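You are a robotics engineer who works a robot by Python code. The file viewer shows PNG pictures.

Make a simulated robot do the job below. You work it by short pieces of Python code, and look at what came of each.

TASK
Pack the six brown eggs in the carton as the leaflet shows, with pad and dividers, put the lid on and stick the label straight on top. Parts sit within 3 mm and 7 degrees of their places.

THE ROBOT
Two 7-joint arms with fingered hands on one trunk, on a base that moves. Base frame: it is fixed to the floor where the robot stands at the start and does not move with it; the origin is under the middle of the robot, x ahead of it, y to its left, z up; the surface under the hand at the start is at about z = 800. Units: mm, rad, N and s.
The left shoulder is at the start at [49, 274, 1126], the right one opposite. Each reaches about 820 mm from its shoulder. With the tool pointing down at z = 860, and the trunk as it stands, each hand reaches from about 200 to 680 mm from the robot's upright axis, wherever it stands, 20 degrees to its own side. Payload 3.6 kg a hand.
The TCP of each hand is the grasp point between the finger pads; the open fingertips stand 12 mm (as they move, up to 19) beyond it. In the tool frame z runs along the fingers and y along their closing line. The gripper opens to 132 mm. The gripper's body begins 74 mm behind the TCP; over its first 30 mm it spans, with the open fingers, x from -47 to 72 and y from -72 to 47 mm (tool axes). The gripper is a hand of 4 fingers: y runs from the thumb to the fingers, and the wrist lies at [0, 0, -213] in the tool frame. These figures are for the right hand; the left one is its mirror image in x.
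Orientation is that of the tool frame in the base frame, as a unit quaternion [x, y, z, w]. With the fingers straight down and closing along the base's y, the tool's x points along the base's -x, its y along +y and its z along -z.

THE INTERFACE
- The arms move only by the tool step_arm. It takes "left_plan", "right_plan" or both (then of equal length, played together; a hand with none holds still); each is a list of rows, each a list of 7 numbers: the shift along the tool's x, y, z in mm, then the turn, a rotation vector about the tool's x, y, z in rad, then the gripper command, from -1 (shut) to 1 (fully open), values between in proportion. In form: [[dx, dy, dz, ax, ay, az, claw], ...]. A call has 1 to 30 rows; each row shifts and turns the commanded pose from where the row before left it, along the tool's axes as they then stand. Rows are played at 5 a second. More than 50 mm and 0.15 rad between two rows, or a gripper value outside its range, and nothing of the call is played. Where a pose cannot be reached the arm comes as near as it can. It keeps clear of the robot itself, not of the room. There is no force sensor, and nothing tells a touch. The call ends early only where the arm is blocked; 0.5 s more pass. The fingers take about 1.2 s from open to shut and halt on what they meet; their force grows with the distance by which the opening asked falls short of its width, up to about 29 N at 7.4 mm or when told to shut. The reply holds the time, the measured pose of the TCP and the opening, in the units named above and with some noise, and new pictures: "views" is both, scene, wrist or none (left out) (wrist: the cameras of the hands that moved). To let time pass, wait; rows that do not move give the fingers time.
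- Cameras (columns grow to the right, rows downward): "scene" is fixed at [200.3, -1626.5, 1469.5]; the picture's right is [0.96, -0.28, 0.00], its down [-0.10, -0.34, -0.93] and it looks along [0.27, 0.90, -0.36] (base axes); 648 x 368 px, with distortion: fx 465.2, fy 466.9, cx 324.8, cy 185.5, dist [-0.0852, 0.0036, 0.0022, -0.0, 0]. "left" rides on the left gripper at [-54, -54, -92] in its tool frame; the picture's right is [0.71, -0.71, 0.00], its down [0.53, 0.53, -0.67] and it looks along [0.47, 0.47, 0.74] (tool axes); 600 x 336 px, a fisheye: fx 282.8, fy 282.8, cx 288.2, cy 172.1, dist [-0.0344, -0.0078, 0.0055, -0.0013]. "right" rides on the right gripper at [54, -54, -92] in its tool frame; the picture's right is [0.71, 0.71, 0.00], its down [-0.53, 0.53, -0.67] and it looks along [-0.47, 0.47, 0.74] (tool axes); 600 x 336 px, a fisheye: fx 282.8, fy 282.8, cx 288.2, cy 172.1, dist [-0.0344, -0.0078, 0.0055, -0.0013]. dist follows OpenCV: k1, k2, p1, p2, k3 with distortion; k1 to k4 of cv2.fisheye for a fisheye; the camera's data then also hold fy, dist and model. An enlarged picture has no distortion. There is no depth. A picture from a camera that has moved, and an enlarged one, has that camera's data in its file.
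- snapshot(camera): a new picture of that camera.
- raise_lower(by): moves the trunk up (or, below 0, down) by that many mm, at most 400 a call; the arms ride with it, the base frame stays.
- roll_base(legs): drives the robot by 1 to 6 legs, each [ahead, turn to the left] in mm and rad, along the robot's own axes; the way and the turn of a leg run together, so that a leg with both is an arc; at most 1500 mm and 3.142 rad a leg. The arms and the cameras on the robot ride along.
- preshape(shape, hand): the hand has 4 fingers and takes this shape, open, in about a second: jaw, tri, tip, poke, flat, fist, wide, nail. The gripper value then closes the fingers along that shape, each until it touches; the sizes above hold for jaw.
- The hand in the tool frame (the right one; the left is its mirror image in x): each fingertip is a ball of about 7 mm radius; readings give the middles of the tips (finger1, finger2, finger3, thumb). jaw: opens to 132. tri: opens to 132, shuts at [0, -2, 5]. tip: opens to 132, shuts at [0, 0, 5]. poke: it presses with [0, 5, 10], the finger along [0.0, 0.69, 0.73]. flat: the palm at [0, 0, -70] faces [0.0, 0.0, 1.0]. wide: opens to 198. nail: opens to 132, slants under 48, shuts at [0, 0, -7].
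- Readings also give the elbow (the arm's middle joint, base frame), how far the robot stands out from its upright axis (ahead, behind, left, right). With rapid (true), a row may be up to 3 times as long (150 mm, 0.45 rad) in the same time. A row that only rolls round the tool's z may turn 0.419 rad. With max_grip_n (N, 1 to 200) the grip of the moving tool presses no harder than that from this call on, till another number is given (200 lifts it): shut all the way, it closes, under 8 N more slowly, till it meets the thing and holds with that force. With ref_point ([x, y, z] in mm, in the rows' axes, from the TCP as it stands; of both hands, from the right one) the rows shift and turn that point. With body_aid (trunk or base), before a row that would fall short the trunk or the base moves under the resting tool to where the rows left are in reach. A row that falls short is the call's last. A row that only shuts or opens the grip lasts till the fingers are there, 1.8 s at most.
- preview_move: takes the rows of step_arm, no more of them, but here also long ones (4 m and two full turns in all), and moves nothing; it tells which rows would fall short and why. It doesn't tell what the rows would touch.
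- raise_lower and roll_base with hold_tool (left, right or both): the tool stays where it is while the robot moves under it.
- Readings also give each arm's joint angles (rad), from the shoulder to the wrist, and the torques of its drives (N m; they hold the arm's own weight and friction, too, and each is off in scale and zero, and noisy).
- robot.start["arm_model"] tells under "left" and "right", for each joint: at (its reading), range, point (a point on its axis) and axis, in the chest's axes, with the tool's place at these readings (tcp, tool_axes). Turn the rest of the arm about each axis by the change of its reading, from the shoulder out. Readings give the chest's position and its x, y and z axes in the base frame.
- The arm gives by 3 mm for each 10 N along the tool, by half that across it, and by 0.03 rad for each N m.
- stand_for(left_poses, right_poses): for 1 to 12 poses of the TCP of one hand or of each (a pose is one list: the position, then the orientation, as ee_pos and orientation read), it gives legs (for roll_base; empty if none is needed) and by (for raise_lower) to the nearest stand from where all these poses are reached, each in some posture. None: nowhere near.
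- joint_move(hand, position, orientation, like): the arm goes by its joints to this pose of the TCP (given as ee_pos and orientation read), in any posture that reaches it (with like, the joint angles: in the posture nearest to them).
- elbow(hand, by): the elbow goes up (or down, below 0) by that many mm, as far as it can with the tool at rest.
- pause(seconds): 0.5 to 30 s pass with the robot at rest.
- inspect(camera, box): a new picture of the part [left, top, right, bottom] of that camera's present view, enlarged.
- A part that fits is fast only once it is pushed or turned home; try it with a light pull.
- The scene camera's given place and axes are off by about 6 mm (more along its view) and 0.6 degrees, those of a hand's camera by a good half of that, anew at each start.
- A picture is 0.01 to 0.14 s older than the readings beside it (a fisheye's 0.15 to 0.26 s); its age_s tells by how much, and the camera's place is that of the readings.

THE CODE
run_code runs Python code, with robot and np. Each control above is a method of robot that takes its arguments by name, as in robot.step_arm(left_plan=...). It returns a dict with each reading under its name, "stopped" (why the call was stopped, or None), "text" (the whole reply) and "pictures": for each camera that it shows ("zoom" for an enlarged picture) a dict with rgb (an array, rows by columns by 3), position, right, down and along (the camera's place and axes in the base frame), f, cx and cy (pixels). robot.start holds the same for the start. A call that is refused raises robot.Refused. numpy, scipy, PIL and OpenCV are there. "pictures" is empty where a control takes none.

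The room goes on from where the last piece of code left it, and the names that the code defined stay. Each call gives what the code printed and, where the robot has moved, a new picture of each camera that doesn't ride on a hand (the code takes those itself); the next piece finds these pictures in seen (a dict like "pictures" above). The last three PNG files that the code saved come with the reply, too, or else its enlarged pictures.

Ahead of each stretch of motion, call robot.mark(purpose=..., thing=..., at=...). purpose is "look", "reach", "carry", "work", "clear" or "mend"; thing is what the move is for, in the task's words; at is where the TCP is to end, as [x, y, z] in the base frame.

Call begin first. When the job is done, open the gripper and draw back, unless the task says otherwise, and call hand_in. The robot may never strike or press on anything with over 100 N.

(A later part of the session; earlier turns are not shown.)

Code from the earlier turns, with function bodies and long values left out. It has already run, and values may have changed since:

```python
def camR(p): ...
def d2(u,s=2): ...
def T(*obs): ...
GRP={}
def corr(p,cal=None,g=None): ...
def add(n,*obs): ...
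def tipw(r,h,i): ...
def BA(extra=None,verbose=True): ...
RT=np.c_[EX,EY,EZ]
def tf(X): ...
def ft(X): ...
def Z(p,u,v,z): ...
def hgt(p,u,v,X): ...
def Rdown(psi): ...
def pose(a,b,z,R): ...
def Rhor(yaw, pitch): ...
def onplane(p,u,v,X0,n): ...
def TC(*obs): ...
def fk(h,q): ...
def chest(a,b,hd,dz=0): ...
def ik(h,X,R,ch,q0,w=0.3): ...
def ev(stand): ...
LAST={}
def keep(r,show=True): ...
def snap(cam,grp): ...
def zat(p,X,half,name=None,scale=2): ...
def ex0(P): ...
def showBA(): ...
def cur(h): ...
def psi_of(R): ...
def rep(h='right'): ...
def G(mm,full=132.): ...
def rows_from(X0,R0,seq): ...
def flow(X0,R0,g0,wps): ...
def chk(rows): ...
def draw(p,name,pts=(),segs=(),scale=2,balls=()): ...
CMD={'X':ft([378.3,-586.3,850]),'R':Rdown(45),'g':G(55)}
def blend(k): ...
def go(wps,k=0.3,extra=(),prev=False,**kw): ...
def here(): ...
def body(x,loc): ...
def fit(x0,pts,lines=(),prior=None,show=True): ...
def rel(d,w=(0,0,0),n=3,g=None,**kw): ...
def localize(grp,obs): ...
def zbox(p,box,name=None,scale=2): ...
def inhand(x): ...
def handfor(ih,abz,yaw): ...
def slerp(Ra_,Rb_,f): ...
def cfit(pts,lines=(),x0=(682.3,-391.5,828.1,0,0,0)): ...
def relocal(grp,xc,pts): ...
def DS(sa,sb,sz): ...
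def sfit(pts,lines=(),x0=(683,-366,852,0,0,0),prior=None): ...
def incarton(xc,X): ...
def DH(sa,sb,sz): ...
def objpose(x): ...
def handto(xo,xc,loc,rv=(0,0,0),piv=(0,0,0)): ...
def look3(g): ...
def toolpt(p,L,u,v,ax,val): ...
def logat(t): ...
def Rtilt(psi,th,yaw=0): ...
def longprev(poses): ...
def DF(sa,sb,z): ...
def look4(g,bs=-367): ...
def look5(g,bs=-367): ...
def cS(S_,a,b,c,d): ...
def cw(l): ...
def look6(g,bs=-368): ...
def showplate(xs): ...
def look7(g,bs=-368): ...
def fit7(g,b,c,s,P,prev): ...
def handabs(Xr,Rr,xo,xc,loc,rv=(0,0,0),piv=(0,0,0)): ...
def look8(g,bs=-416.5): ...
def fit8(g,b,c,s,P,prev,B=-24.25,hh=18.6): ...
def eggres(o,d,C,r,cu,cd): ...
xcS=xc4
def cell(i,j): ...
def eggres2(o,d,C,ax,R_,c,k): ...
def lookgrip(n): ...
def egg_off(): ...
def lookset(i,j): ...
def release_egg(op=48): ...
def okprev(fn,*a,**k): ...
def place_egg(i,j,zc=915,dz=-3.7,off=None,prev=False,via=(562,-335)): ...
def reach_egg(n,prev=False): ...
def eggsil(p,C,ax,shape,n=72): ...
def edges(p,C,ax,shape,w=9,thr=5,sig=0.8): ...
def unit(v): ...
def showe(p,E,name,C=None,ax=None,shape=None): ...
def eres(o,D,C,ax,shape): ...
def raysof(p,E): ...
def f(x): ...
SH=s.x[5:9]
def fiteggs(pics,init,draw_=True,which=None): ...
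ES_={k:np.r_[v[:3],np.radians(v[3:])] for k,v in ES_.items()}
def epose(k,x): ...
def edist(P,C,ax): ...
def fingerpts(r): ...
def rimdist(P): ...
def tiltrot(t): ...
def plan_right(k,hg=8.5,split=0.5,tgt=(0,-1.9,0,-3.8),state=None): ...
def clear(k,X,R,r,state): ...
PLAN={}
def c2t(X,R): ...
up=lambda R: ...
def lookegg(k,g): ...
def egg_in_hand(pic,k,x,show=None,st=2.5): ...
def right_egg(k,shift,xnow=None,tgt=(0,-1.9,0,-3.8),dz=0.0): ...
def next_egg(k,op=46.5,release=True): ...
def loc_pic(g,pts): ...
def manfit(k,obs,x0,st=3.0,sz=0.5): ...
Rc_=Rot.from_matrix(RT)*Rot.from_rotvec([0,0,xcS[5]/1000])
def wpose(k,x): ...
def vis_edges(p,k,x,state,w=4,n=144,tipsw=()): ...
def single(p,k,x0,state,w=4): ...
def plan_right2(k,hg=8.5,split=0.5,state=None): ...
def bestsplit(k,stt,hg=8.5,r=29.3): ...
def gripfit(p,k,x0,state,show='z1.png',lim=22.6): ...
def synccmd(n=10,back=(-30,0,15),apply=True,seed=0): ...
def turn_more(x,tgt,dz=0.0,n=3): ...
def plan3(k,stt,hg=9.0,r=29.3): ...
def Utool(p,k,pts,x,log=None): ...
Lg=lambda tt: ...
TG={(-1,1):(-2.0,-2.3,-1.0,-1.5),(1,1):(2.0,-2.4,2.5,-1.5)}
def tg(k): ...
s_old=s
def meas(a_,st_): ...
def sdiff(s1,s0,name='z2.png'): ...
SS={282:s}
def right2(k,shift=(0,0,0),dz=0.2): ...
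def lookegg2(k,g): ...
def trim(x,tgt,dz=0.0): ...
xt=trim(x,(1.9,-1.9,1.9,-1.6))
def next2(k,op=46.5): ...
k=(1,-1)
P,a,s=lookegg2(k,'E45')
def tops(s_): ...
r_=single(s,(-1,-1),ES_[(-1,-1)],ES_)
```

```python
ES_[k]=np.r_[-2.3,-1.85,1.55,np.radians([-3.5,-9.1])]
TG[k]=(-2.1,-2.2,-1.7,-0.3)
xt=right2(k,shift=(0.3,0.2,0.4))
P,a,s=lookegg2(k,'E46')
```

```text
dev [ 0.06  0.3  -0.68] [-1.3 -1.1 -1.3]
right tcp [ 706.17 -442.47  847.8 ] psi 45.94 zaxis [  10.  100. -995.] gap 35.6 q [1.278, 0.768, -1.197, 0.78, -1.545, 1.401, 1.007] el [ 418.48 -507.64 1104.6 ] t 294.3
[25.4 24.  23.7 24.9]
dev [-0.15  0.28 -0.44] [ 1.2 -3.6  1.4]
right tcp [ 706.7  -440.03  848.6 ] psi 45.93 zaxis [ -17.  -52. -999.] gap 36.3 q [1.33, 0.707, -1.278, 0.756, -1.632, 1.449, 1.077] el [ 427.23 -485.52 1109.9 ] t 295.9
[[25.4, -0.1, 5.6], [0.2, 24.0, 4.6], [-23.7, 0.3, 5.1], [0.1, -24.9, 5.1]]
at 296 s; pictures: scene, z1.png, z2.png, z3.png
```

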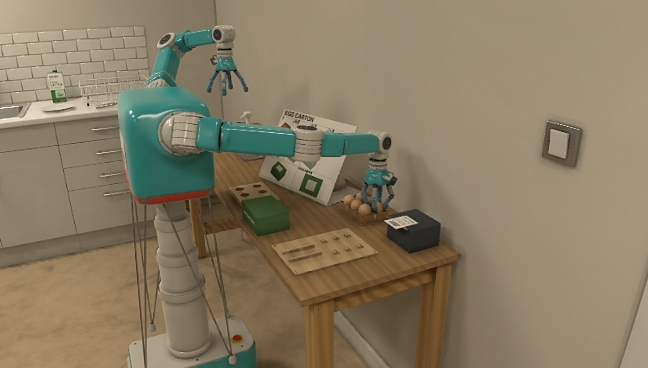

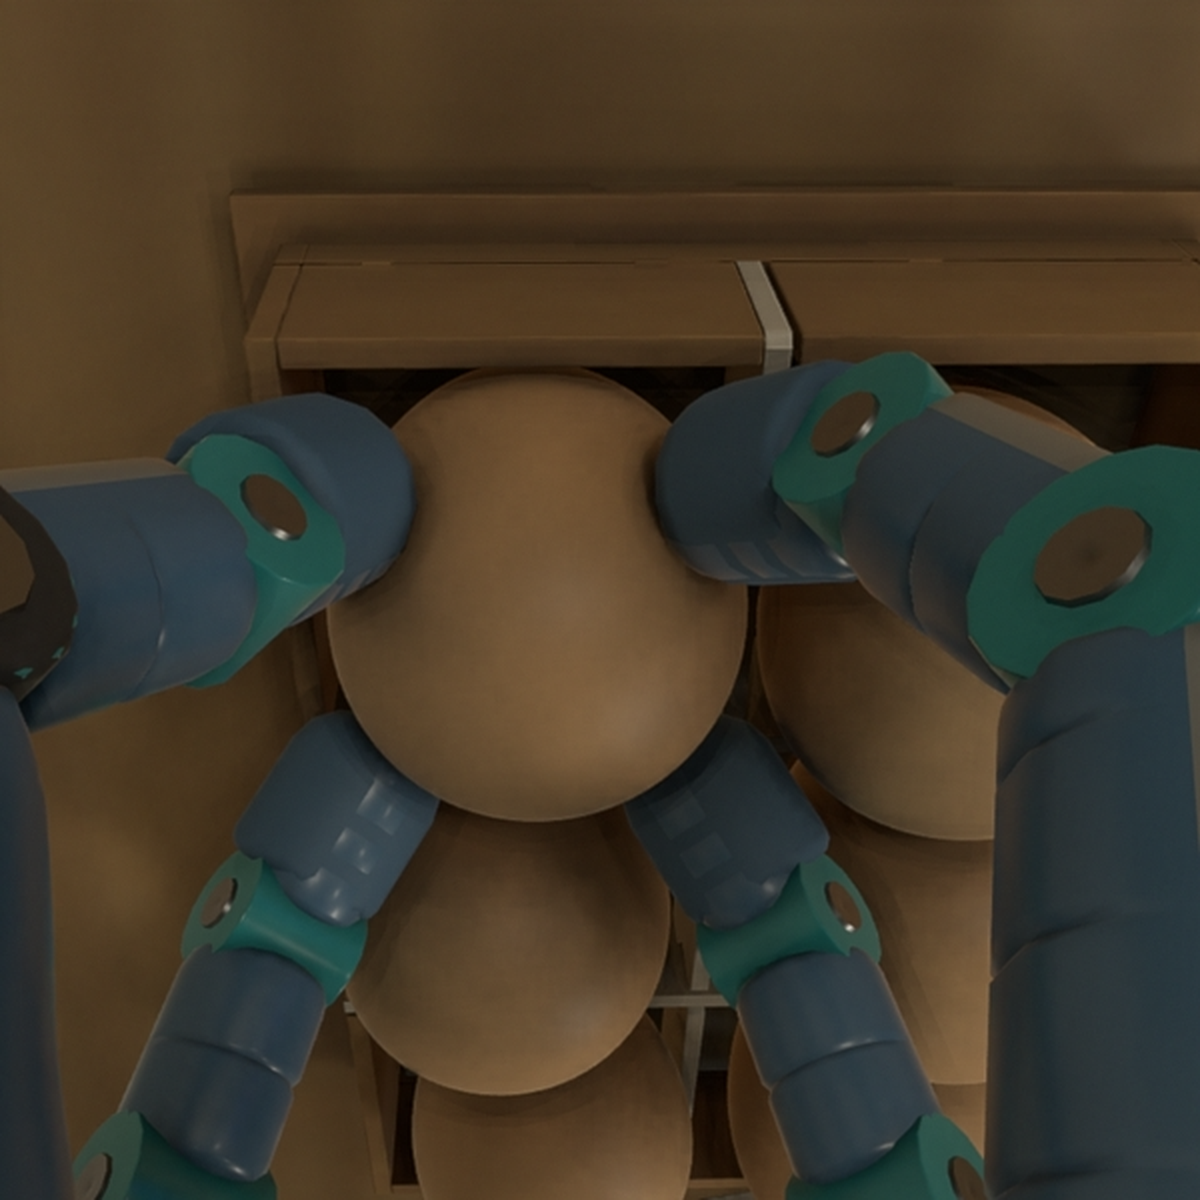

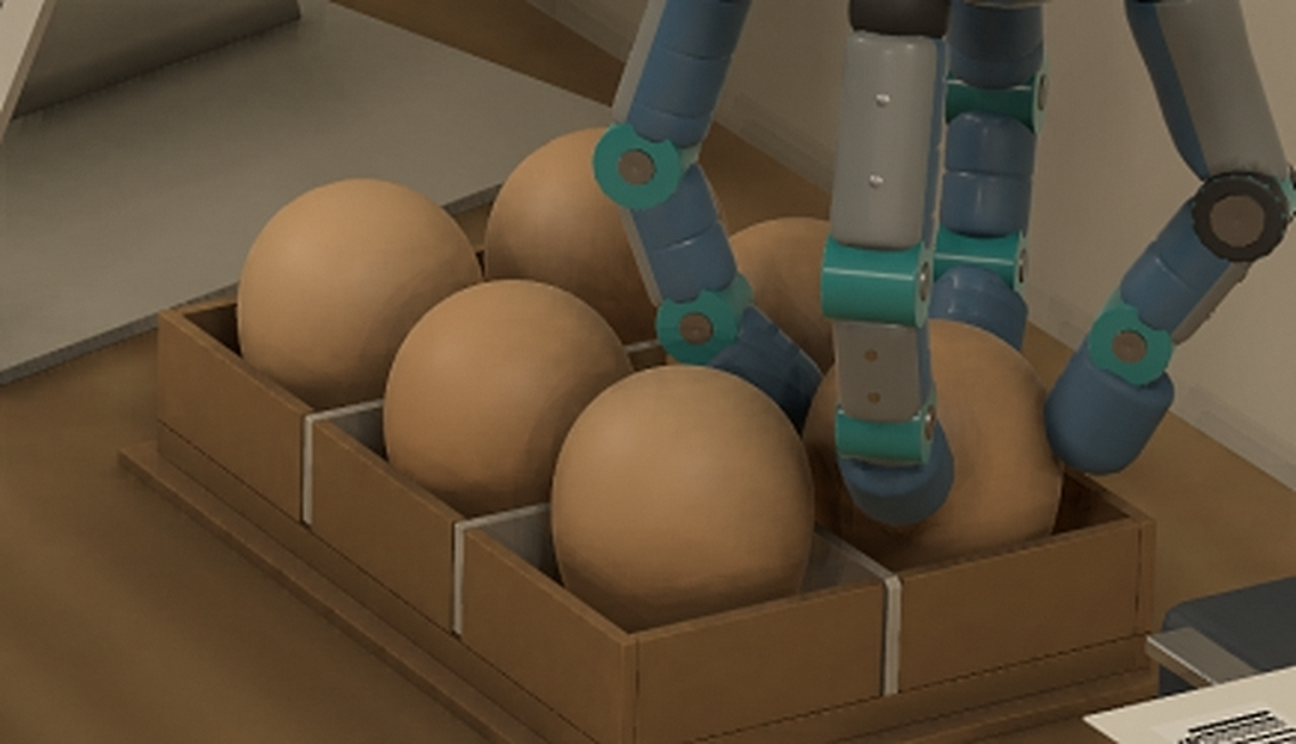

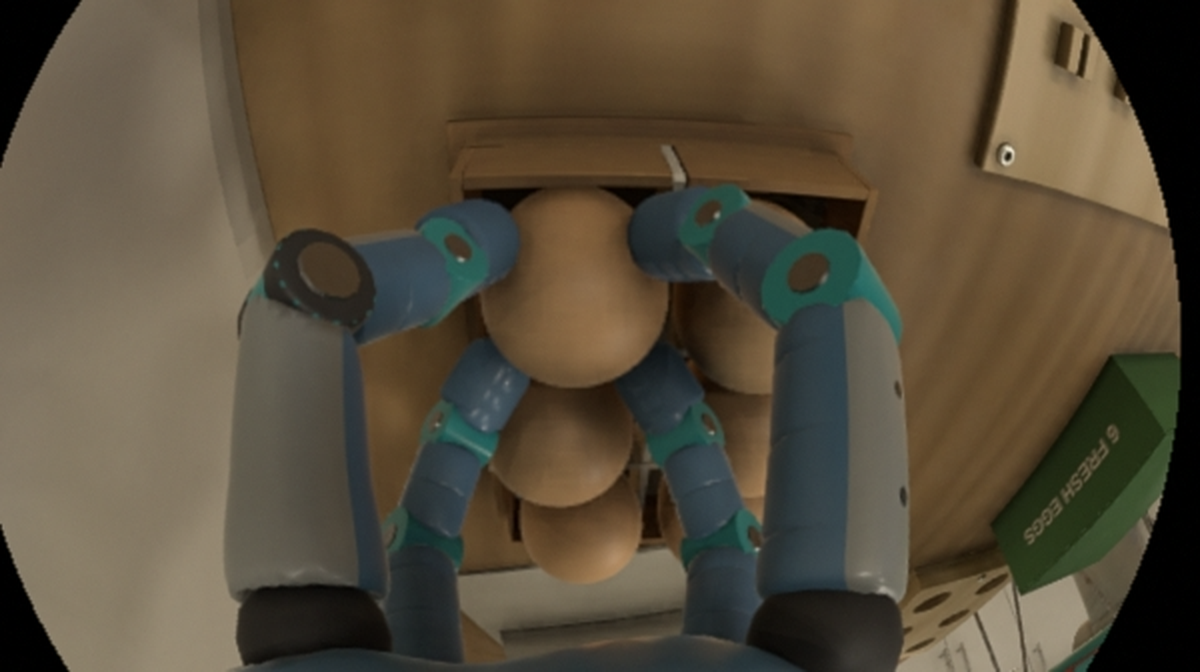

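```python
loc_pic('E46',[(a,781,340,(0,-74.35,0)),(a,246,336,(50.15,-74.35,0)),(a,345,1007,(50.15,24.25,0)),(P,877,191,(-50.15,-74.35,0))])
x=gripfit(a,k,xt,ES_,lim=22.6)
x2=gripfit(a,k,np.r_[xt[:3],np.radians([-4,-4])],ES_,lim=22.2,show=None)
print(tops(s))
xx=np.r_[2.0,2.0,1.6,np.radians([3,7])]
for it in range(2):
    r_=single(s,(-1,-1),xx,ES_,w=6); xx=r_[0][:5]; print(r_[0][:3].round(2),np.degrees(r_[0][3:5]).round(1),r_[1].round(2),np.round(r_[3:7],1))
```

```text
loc [ 0.85  0.8   0.7   0.36 -0.47  0.52] [-0.  -0.7 -2.6  3.4  0.6 -0.4  0.9  0.5]
(1, -1) off [-1.07 -2.45  2.71] tilt [-1.3  2. ] sd [0.4 0.9] n 42
(1, -1) off [-1.08 -2.36  2.57] tilt [-1.3  2.5] sd [0.4 0.9] n 40
{(-1, 1): 89.97, (-1, 0): 139.51, (-1, -1): 185.04, (1, 1): 64.49, (1, 0): 108.63, (1, -1): 161.88}
[2.12 1.62 1.26] [4.5 7.1] [ 0.84 -0.54] [-0.1  0.4  8.4  4.2]
[2.13 1.56 1.33] [3.5 5.9] [ 0.84 -0.54] [-0.3  0.3  6.8  3.7]
at 296 s; pictures: z1.png
```

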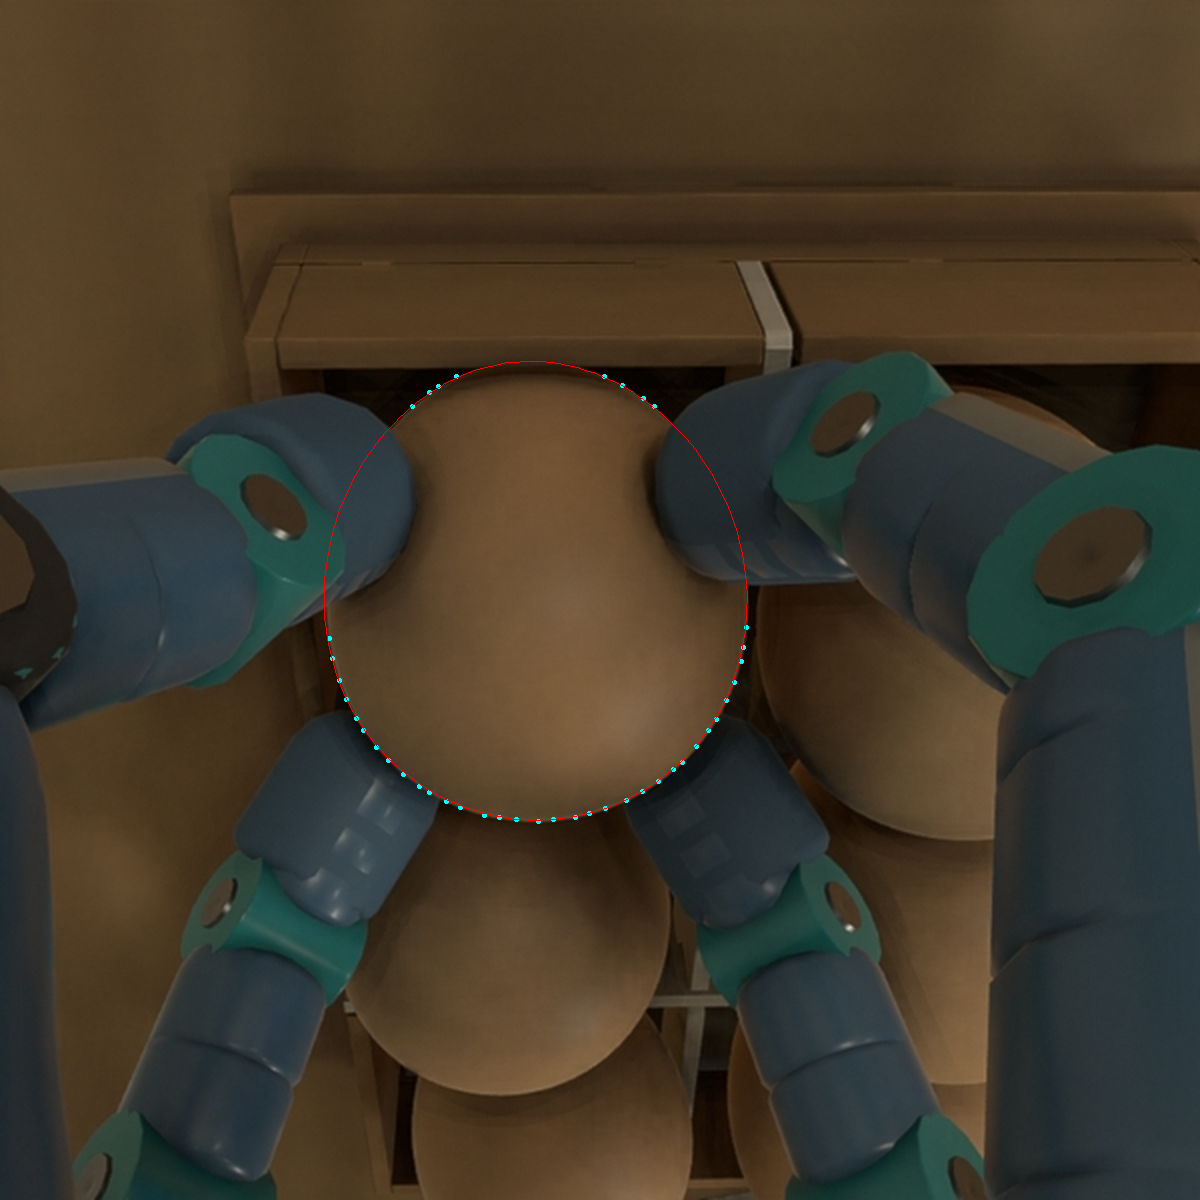

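```python
ES_[(-1,-1)]=np.r_[2.15,1.9,1.7,np.radians([3.3,5.6])]
x=(x+x2)/2
xt=trim(x,(-2.0,-2.3,-2.2,-2.3),dz=-0.4)
P,a,s=lookegg2(k,'E47')
```

```text
dev [-0.2  -0.27 -0.45] [-0.2 -3.3 -1.8]
right tcp [ 705.45 -441.94  848.2 ] psi 45.75 zaxis [   -2.    27. -1000.] gap 36.4 q [1.302, 0.745, -1.237, 0.78, -1.587, 1.424, 1.045] el [ 425.18 -498.36 1106.4 ] t 297.1
at 297 s; pictures: scene, z1.png, z2.png, z3.png
```

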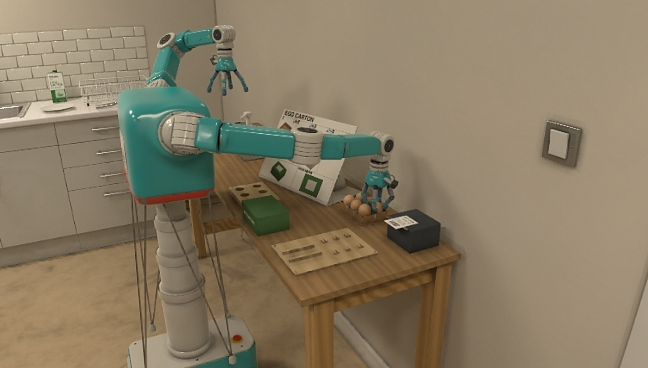

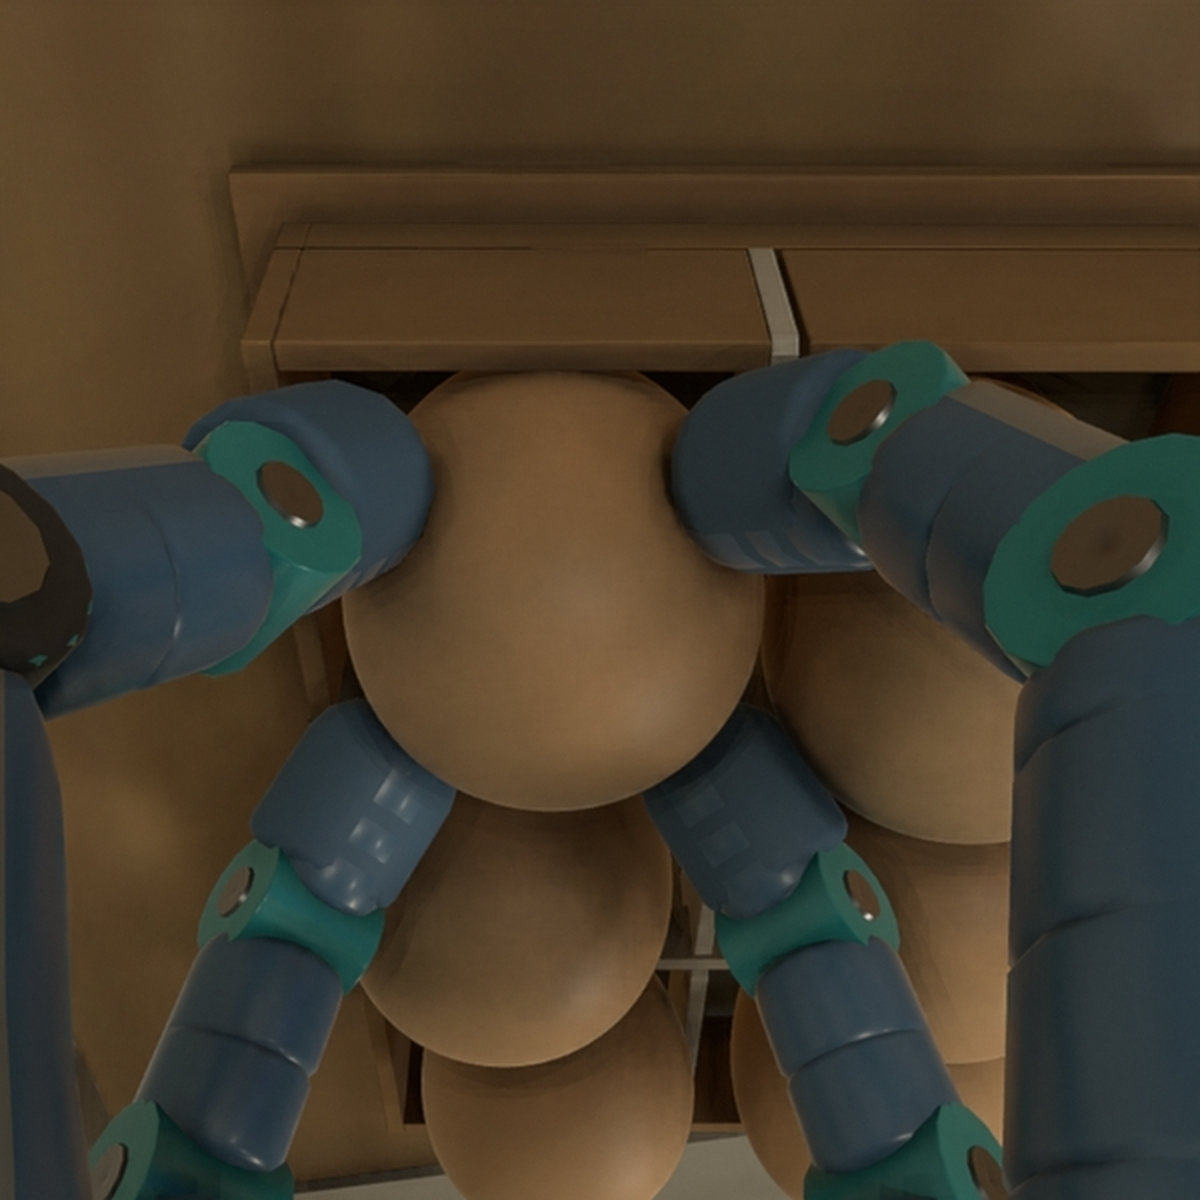

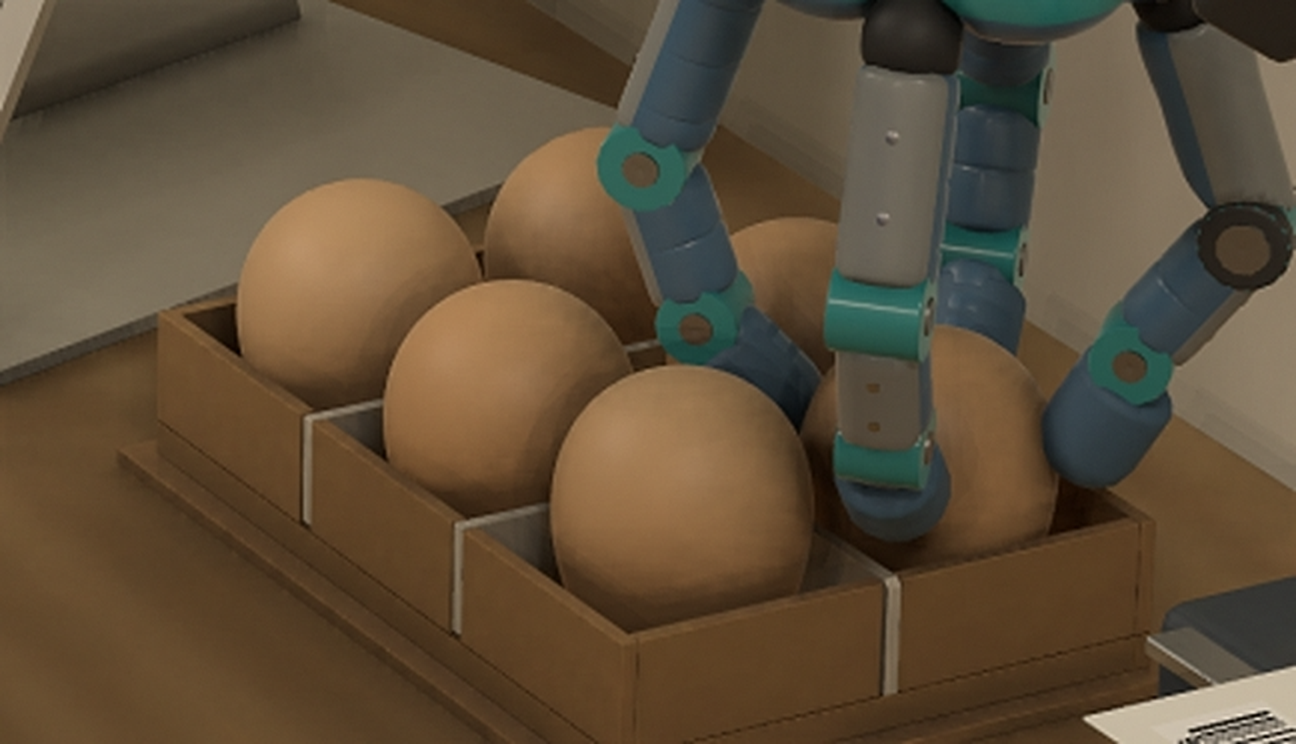

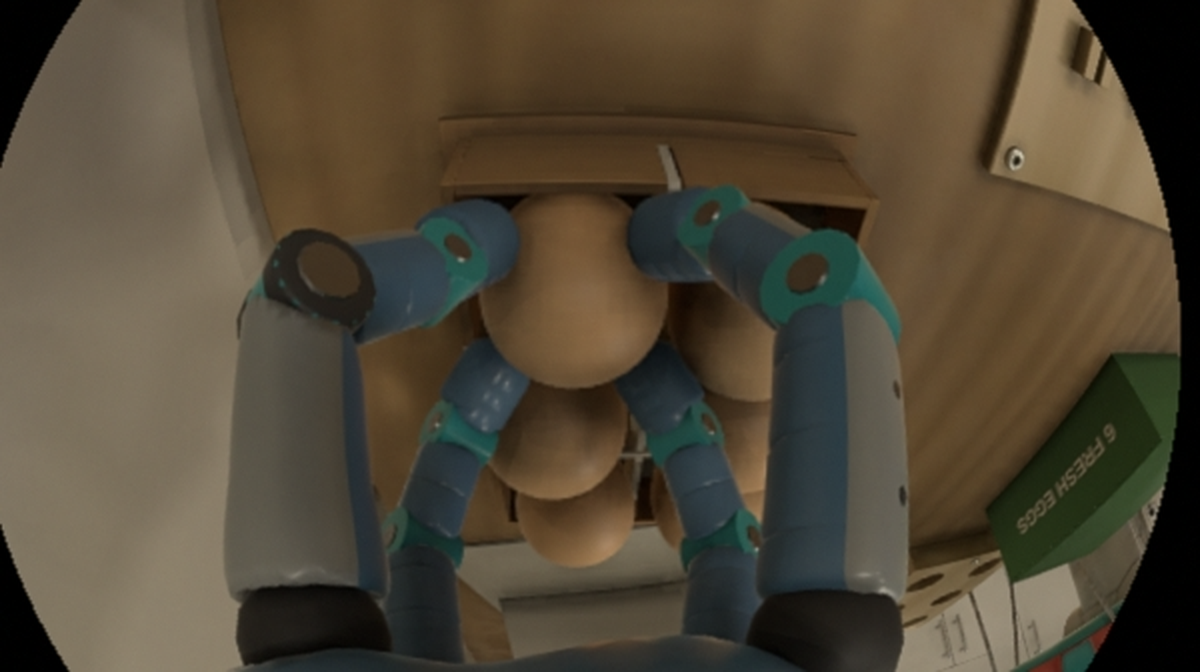

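```python
loc_pic('E47',[(a,786,341,(0,-74.35,0)),(a,242,340,(50.15,-74.35,0)),(a,700,964,(0,24.25,0)),(P,880,200,(-50.15,-74.35,0))])
x=gripfit(a,k,xt,ES_,lim=22.2)
x2=gripfit(a,k,np.r_[xt[:3],np.radians([-4,-4])],ES_,lim=22.0,show=None)
X_,R_=cur('right'); Xc=incarton(xcS,X_)+RT.T@GRP['E47'][:3]; Rl=Rc_.inv()*R_
for r in (24,27.5,29): print(r,clear(k,Xc,Rl,r,ES_))
TG[(-1,0)]=(-2.1,-2.1,-1.5,-1.2); ES_[(-1,0)]=np.r_[-2.0,-1.7,1.4,np.radians([-8.5,-9.0])]; ES_[k]=np.r_[-2.3,-2.35,1.8,np.radians([-2.6,-2.6])]; plan3((-1,0),ES_)
```

```text
loc [ 0.37  0.92  0.96  0.34 -0.61  0.12] [ 0.8  0.2 -2.3  0.9  0.1 -0.7 -0.  -0.3]
(1, -1) off [-2.52 -2.77  2.05] tilt [-2.1 -1.5] sd [0.5 0.8] n 38
(1, -1) off [-2.49 -2.81  2.1 ] tilt [-2.3 -1.7] sd [0.5 0.9] n 38
24 [(6.1, 8.5), (2.9, 9.4), (4.7, 10.3), (36.1, 8.9)]
27.5 [(5.8, 8.1), (2.1, 9.1), (3.7, 9.6), (39.3, 8.2)]
29 [(5.8, 8.1), (1.8, 9.1), (3.4, 9.4), (40.6, 8.0)]
(-1, 0) clear 1.6 (9, np.float64(0.8), np.float64(0.75)) [[ 1.9 12.4  4.   3.4  2.8 10.5  2.3  5.6]
 [ 3.5  7.  11.8  8.2  9.4  8.1  6.9  8.2]]
at 297 s; pictures: z1.png
```

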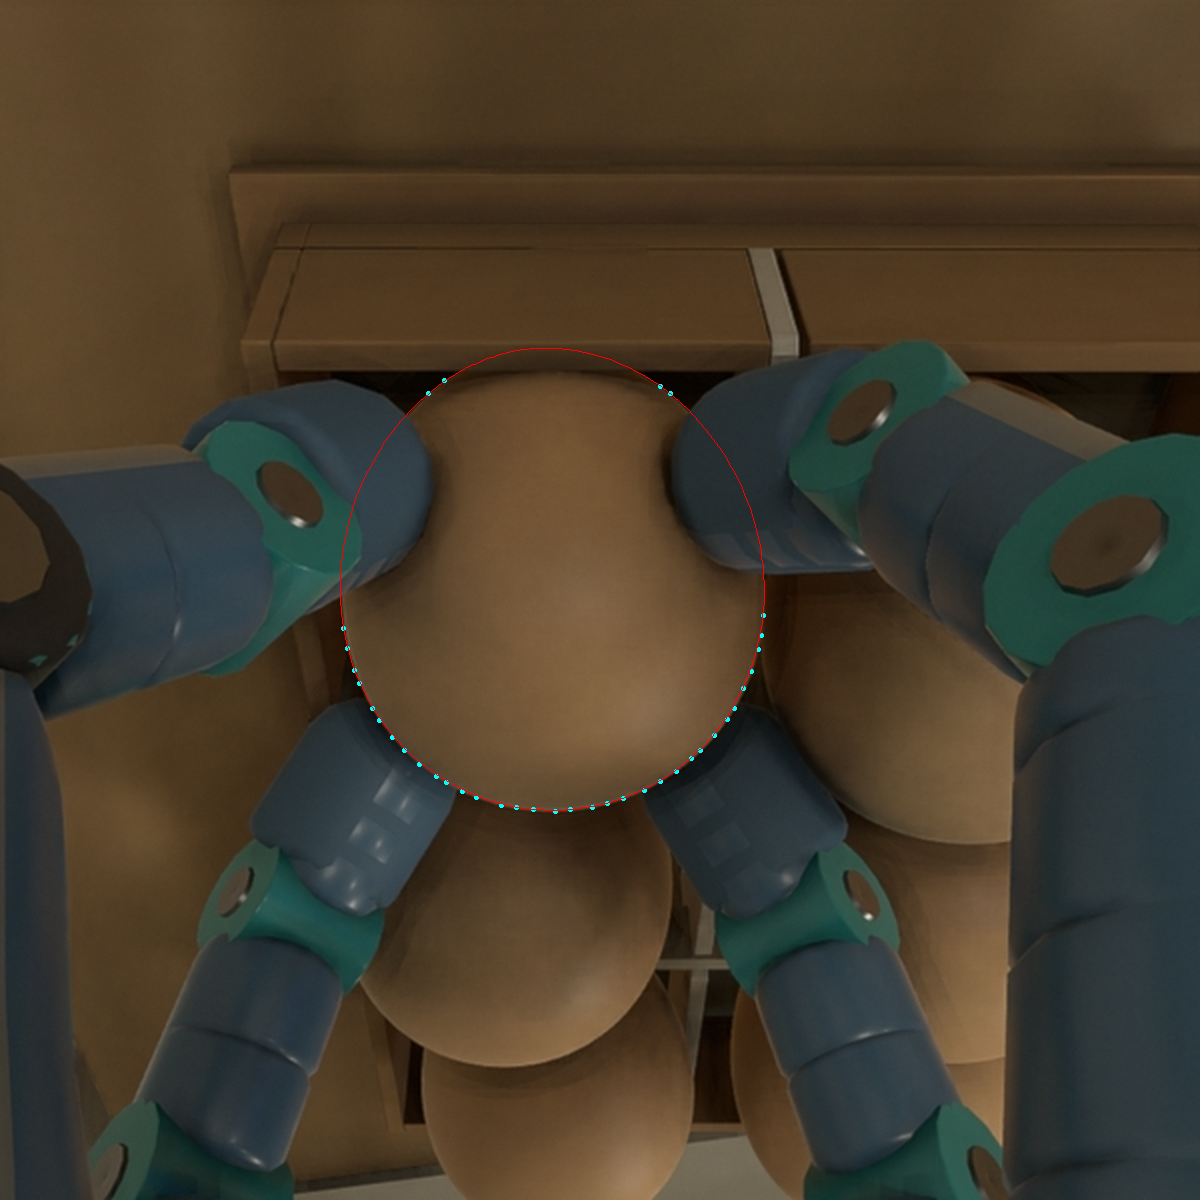

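```python
k=(-1,0)
print(next2(k,op=45.5)); P,a,s=lookegg2(k,'E48'); print(tops(s))
```

```text
dev [ 0.12  0.39 -0.95] [ 1.  -0.8 -0. ]
right tcp [ 705.77 -441.29  847.7 ] psi 45.86 zaxis [   -5.    28. -1000.] gap 44.0 q [1.302, 0.745, -1.237, 0.78, -1.587, 1.422, 1.045] el [ 423.23 -496.19 1105.7 ] t 298.3
radii [29.1 28.7 29.5 28.4]
dev [-0.11 -0.43 -0.25] [-0.5  4.6 -4. ]
right tcp [ 655.06 -395.84  847.8 ] psi 54.60 zaxis [  92.  102. -991.] gap 44.3 q [1.197, 0.956, -1.208, 1.349, -1.634, 1.286, 1.236] el [ 388.6  -561.08 1105.8 ] t 301.0
[[29.1, 0.1, 4.9], [-0.3, 28.7, 6.3], [-29.5, 0.2, 5.1], [0.0, -28.4, 5.0]]
True
{(-1, 1): 90.2, (-1, 0): 145.97, (-1, -1): 185.18, (1, 1): 63.7, (1, 0): 110.94, (1, -1): 162.63}
at 301 s; pictures: scene, z1.png, z2.png, z3.png
```

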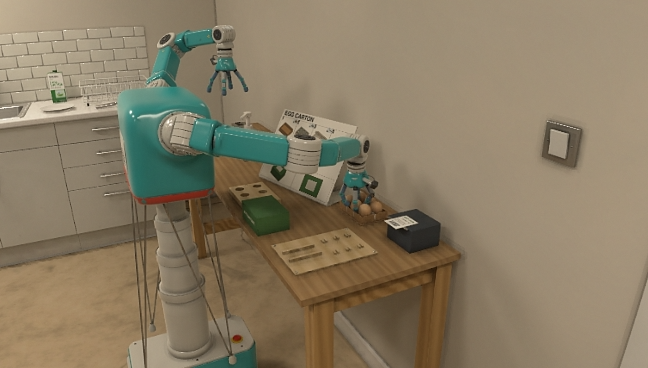

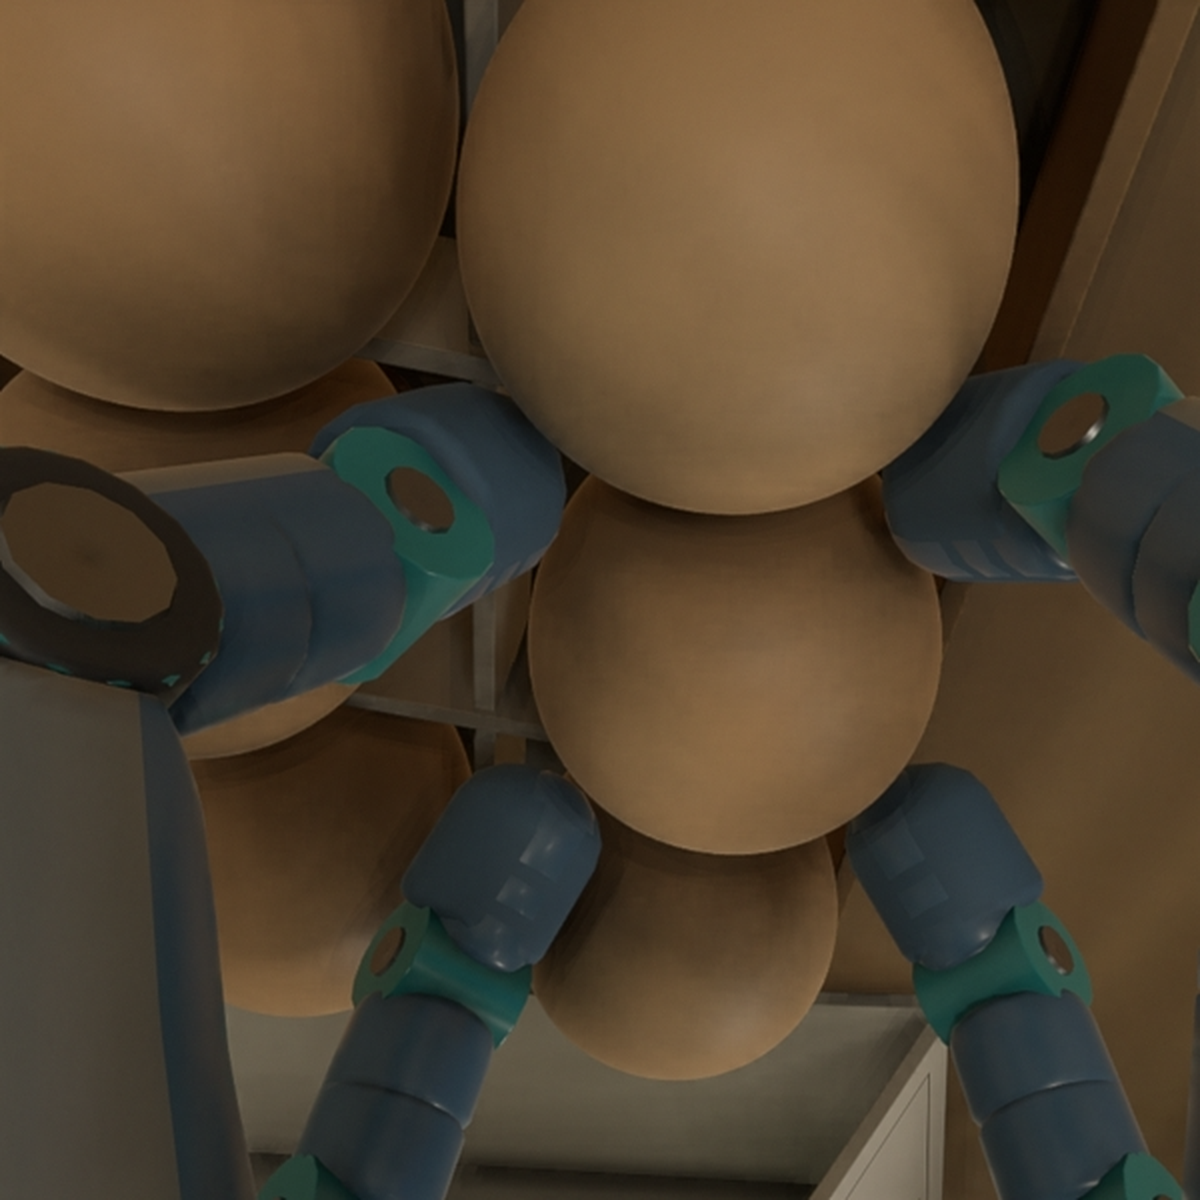

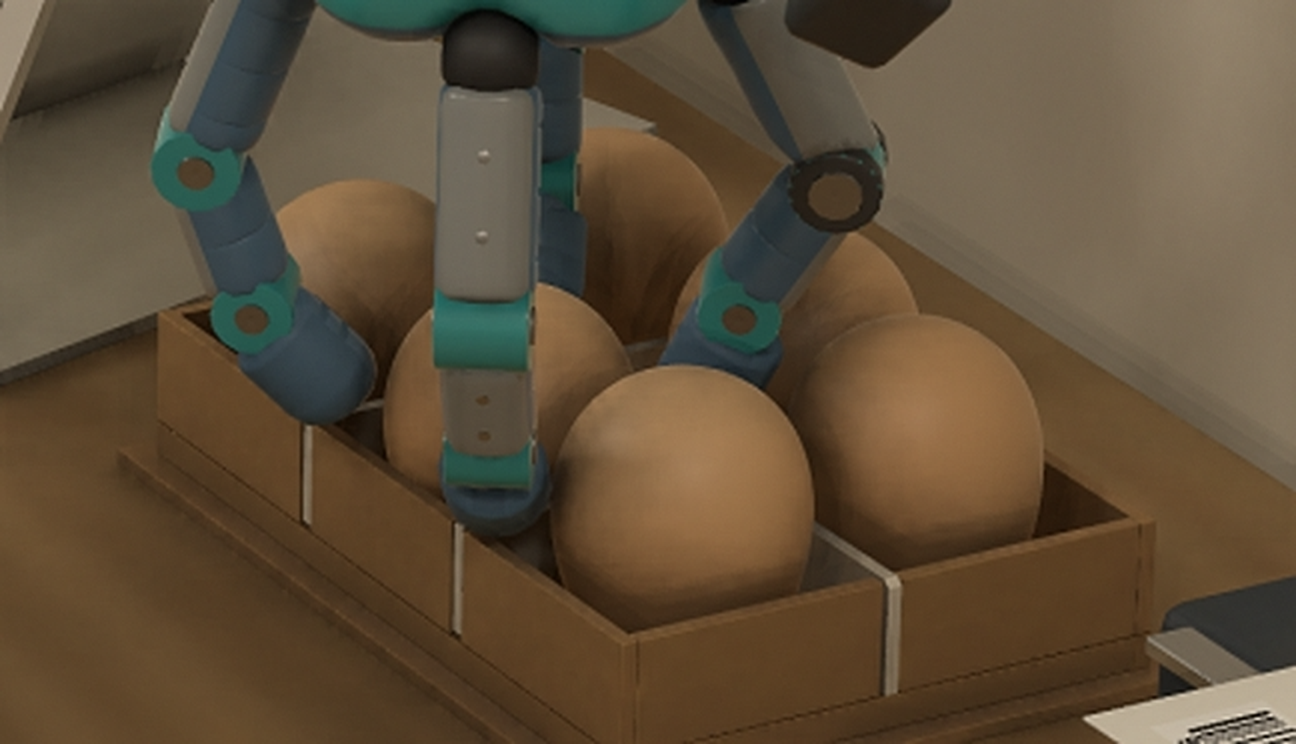

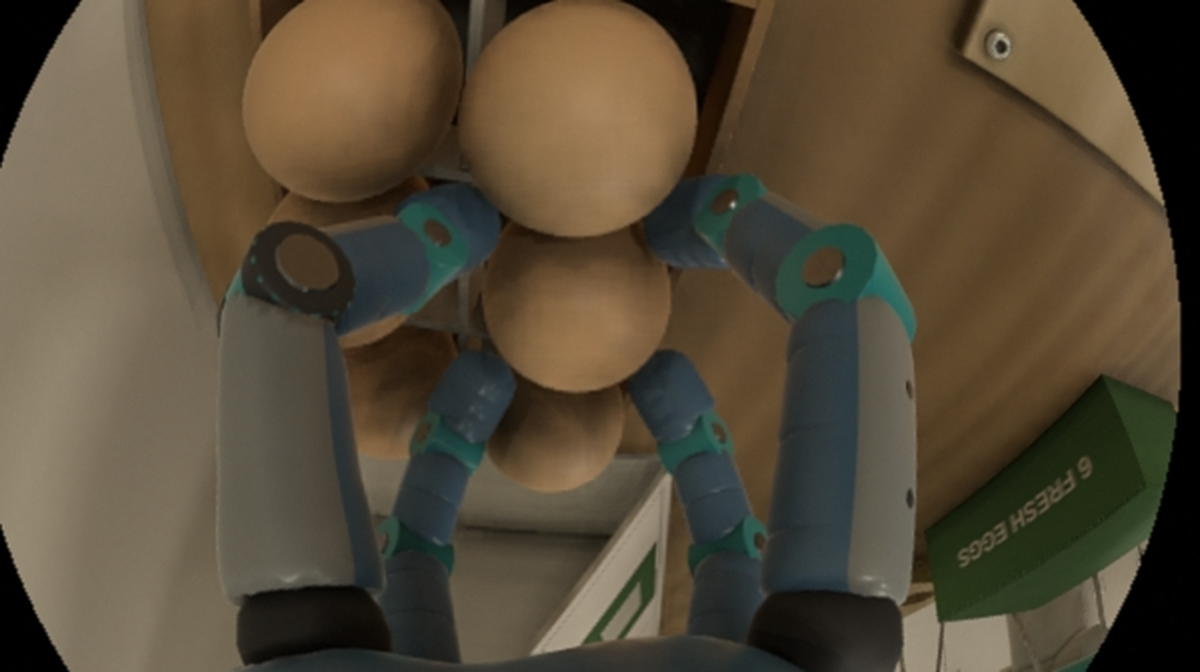

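```python
loc_pic('E48',[(a,485,719,(0,24.25,0)),(P,468,172,(0,-24.25,0))])
ES_[(1,-1)]=np.r_[-2.2,1.9,1.6,np.radians([-2.5,7])]
b2=zat(P,ft(np.r_[cell(1,-1)[:2]+[0,4],832]),75,None); b3=zat(P,ft(np.r_[cell(-1,-1)[:2]+[0,2],832]),75,None)
for kk,b_,nm in (((1,-1),b2,'z1.png'),((-1,-1),b3,'z2.png')):
    xx=ES_[kk].copy()
    for it in range(2):
        r_=single(b_,kk,xx,ES_,w=9-4*it); xx=r_[0][:5]; print(kk,r_[0][:3].round(2),np.degrees(r_[0][3:5]).round(1),round(r_[0][5],2),r_[1].round(2),np.round(r_[3:7],1))
    e,o,D=vis_edges(b_,kk,xx,ES_,w=3); showe(b_,e,nm,*wpose(kk,xx),SH[:3])
    r_=single(s,kk,ES_[kk],ES_,w=6); print(' scene',r_[0][:3].round(2),np.degrees(r_[0][3:5]).round(1),r_[1].round(2),np.round(r_[3:7],1))
```

```text
loc [-0.2   0.28  0.07  0.19  0.14  0.17] [ 0.1 -0.2 -0.   1.6]
(1, -1) [-1.6  2.5  1.6] [-2.3 10.1] -0.02 [ 0.65 -0.76] [-9.1  0.2  4.8  0.2]
(1, -1) [-1.52  2.58  1.43] [-2.2 10.1] 0.02 [ 0.65 -0.76] [-9.1  0.2  4.9  0.2]
 scene [-1.76  1.58  1.7 ] [-6.  4.] [ 0.82 -0.57] [-7.2  0.7 -0.1  4.1]
(-1, -1) [2.68 2.34 2.02] [ 4.4 10. ] -0.19 [ 1.   -0.07] [ 3.7  0.2 10.3  0.3]
(-1, -1) [2.68 2.41 1.87] [ 4.3 10.1] -0.16 [ 1.   -0.07] [ 3.6  0.2 10.4  0.2]
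 scene [2.   1.72 1.38] [2.5 3.4] [ 0.84 -0.54] [0.2 0.4 4.1 3.9]
at 301 s; pictures: z1.png, z2.png
```

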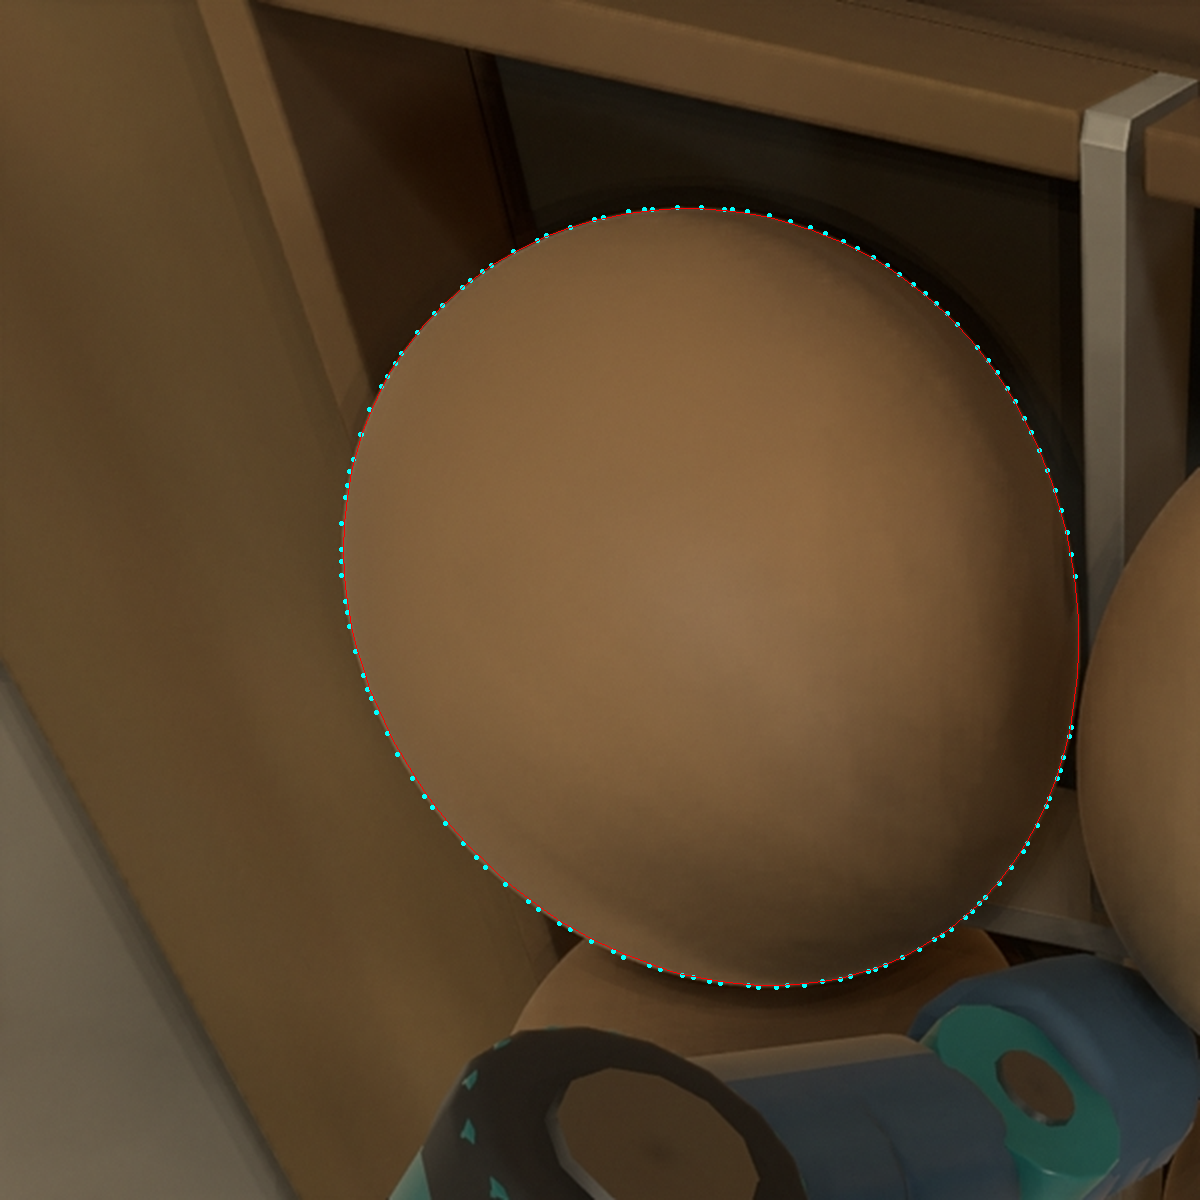

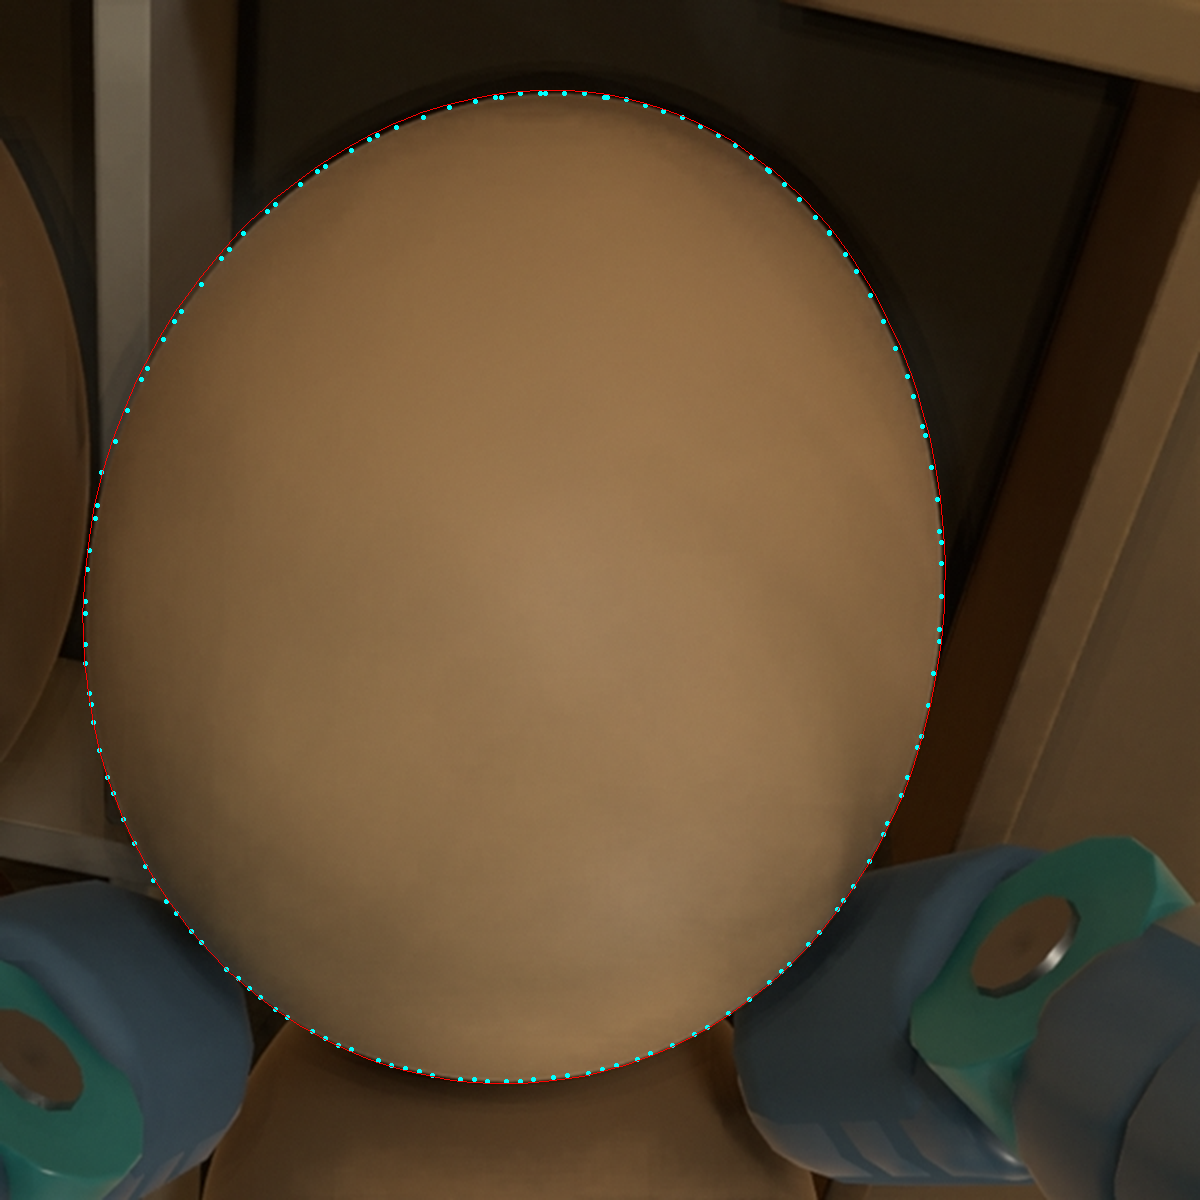

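```python
ES_[(1,-1)]=np.r_[-2.1,2.2,1.5,np.radians([-2.2,10.1])]; ES_[(-1,-1)]=np.r_[2.2,2.2,1.5,np.radians([4.3,10.1])]
ES_[k]=np.r_[-1.9,-1.6,1.4,np.radians([-8.9,-9.0])]; TG[k]=(-2.1,-1.8,-2.6,-2.8)
xt=right2(k,shift=(-1.1,0.7,0))
P,a,s=lookegg2(k,'E49')
```

```text
dev [ 2.18 -0.19 -0.68] [-0.3  3.2 -2.8]
right tcp [ 656.21 -395.03  847.3 ] psi 54.60 zaxis [  92.  102. -991.] gap 35.1 q [1.197, 0.958, -1.208, 1.354, -1.634, 1.286, 1.239] el [ 387.75 -561.85 1107.6 ] t 302.1
[24.8  23.9  24.7  23.61]
dev [ 0.84 -0.14 -0.09] [ 2.  -2.2  5.9]
right tcp [ 656.64 -393.17  848.7 ] psi 55.14 zaxis [  -11.    -5. -1000.] gap 35.3 q [1.271, 0.859, -1.262, 1.22, -1.632, 1.428, 1.216] el [ 407.91 -529.14 1110.4 ] t 303.6
[[24.8, 0.1, 5.5], [-0.9, 24.3, 5.0], [-24.7, 0.4, 4.8], [0.6, -23.6, 5.0]]
at 304 s; pictures: scene, z1.png, z2.png, z3.png
```

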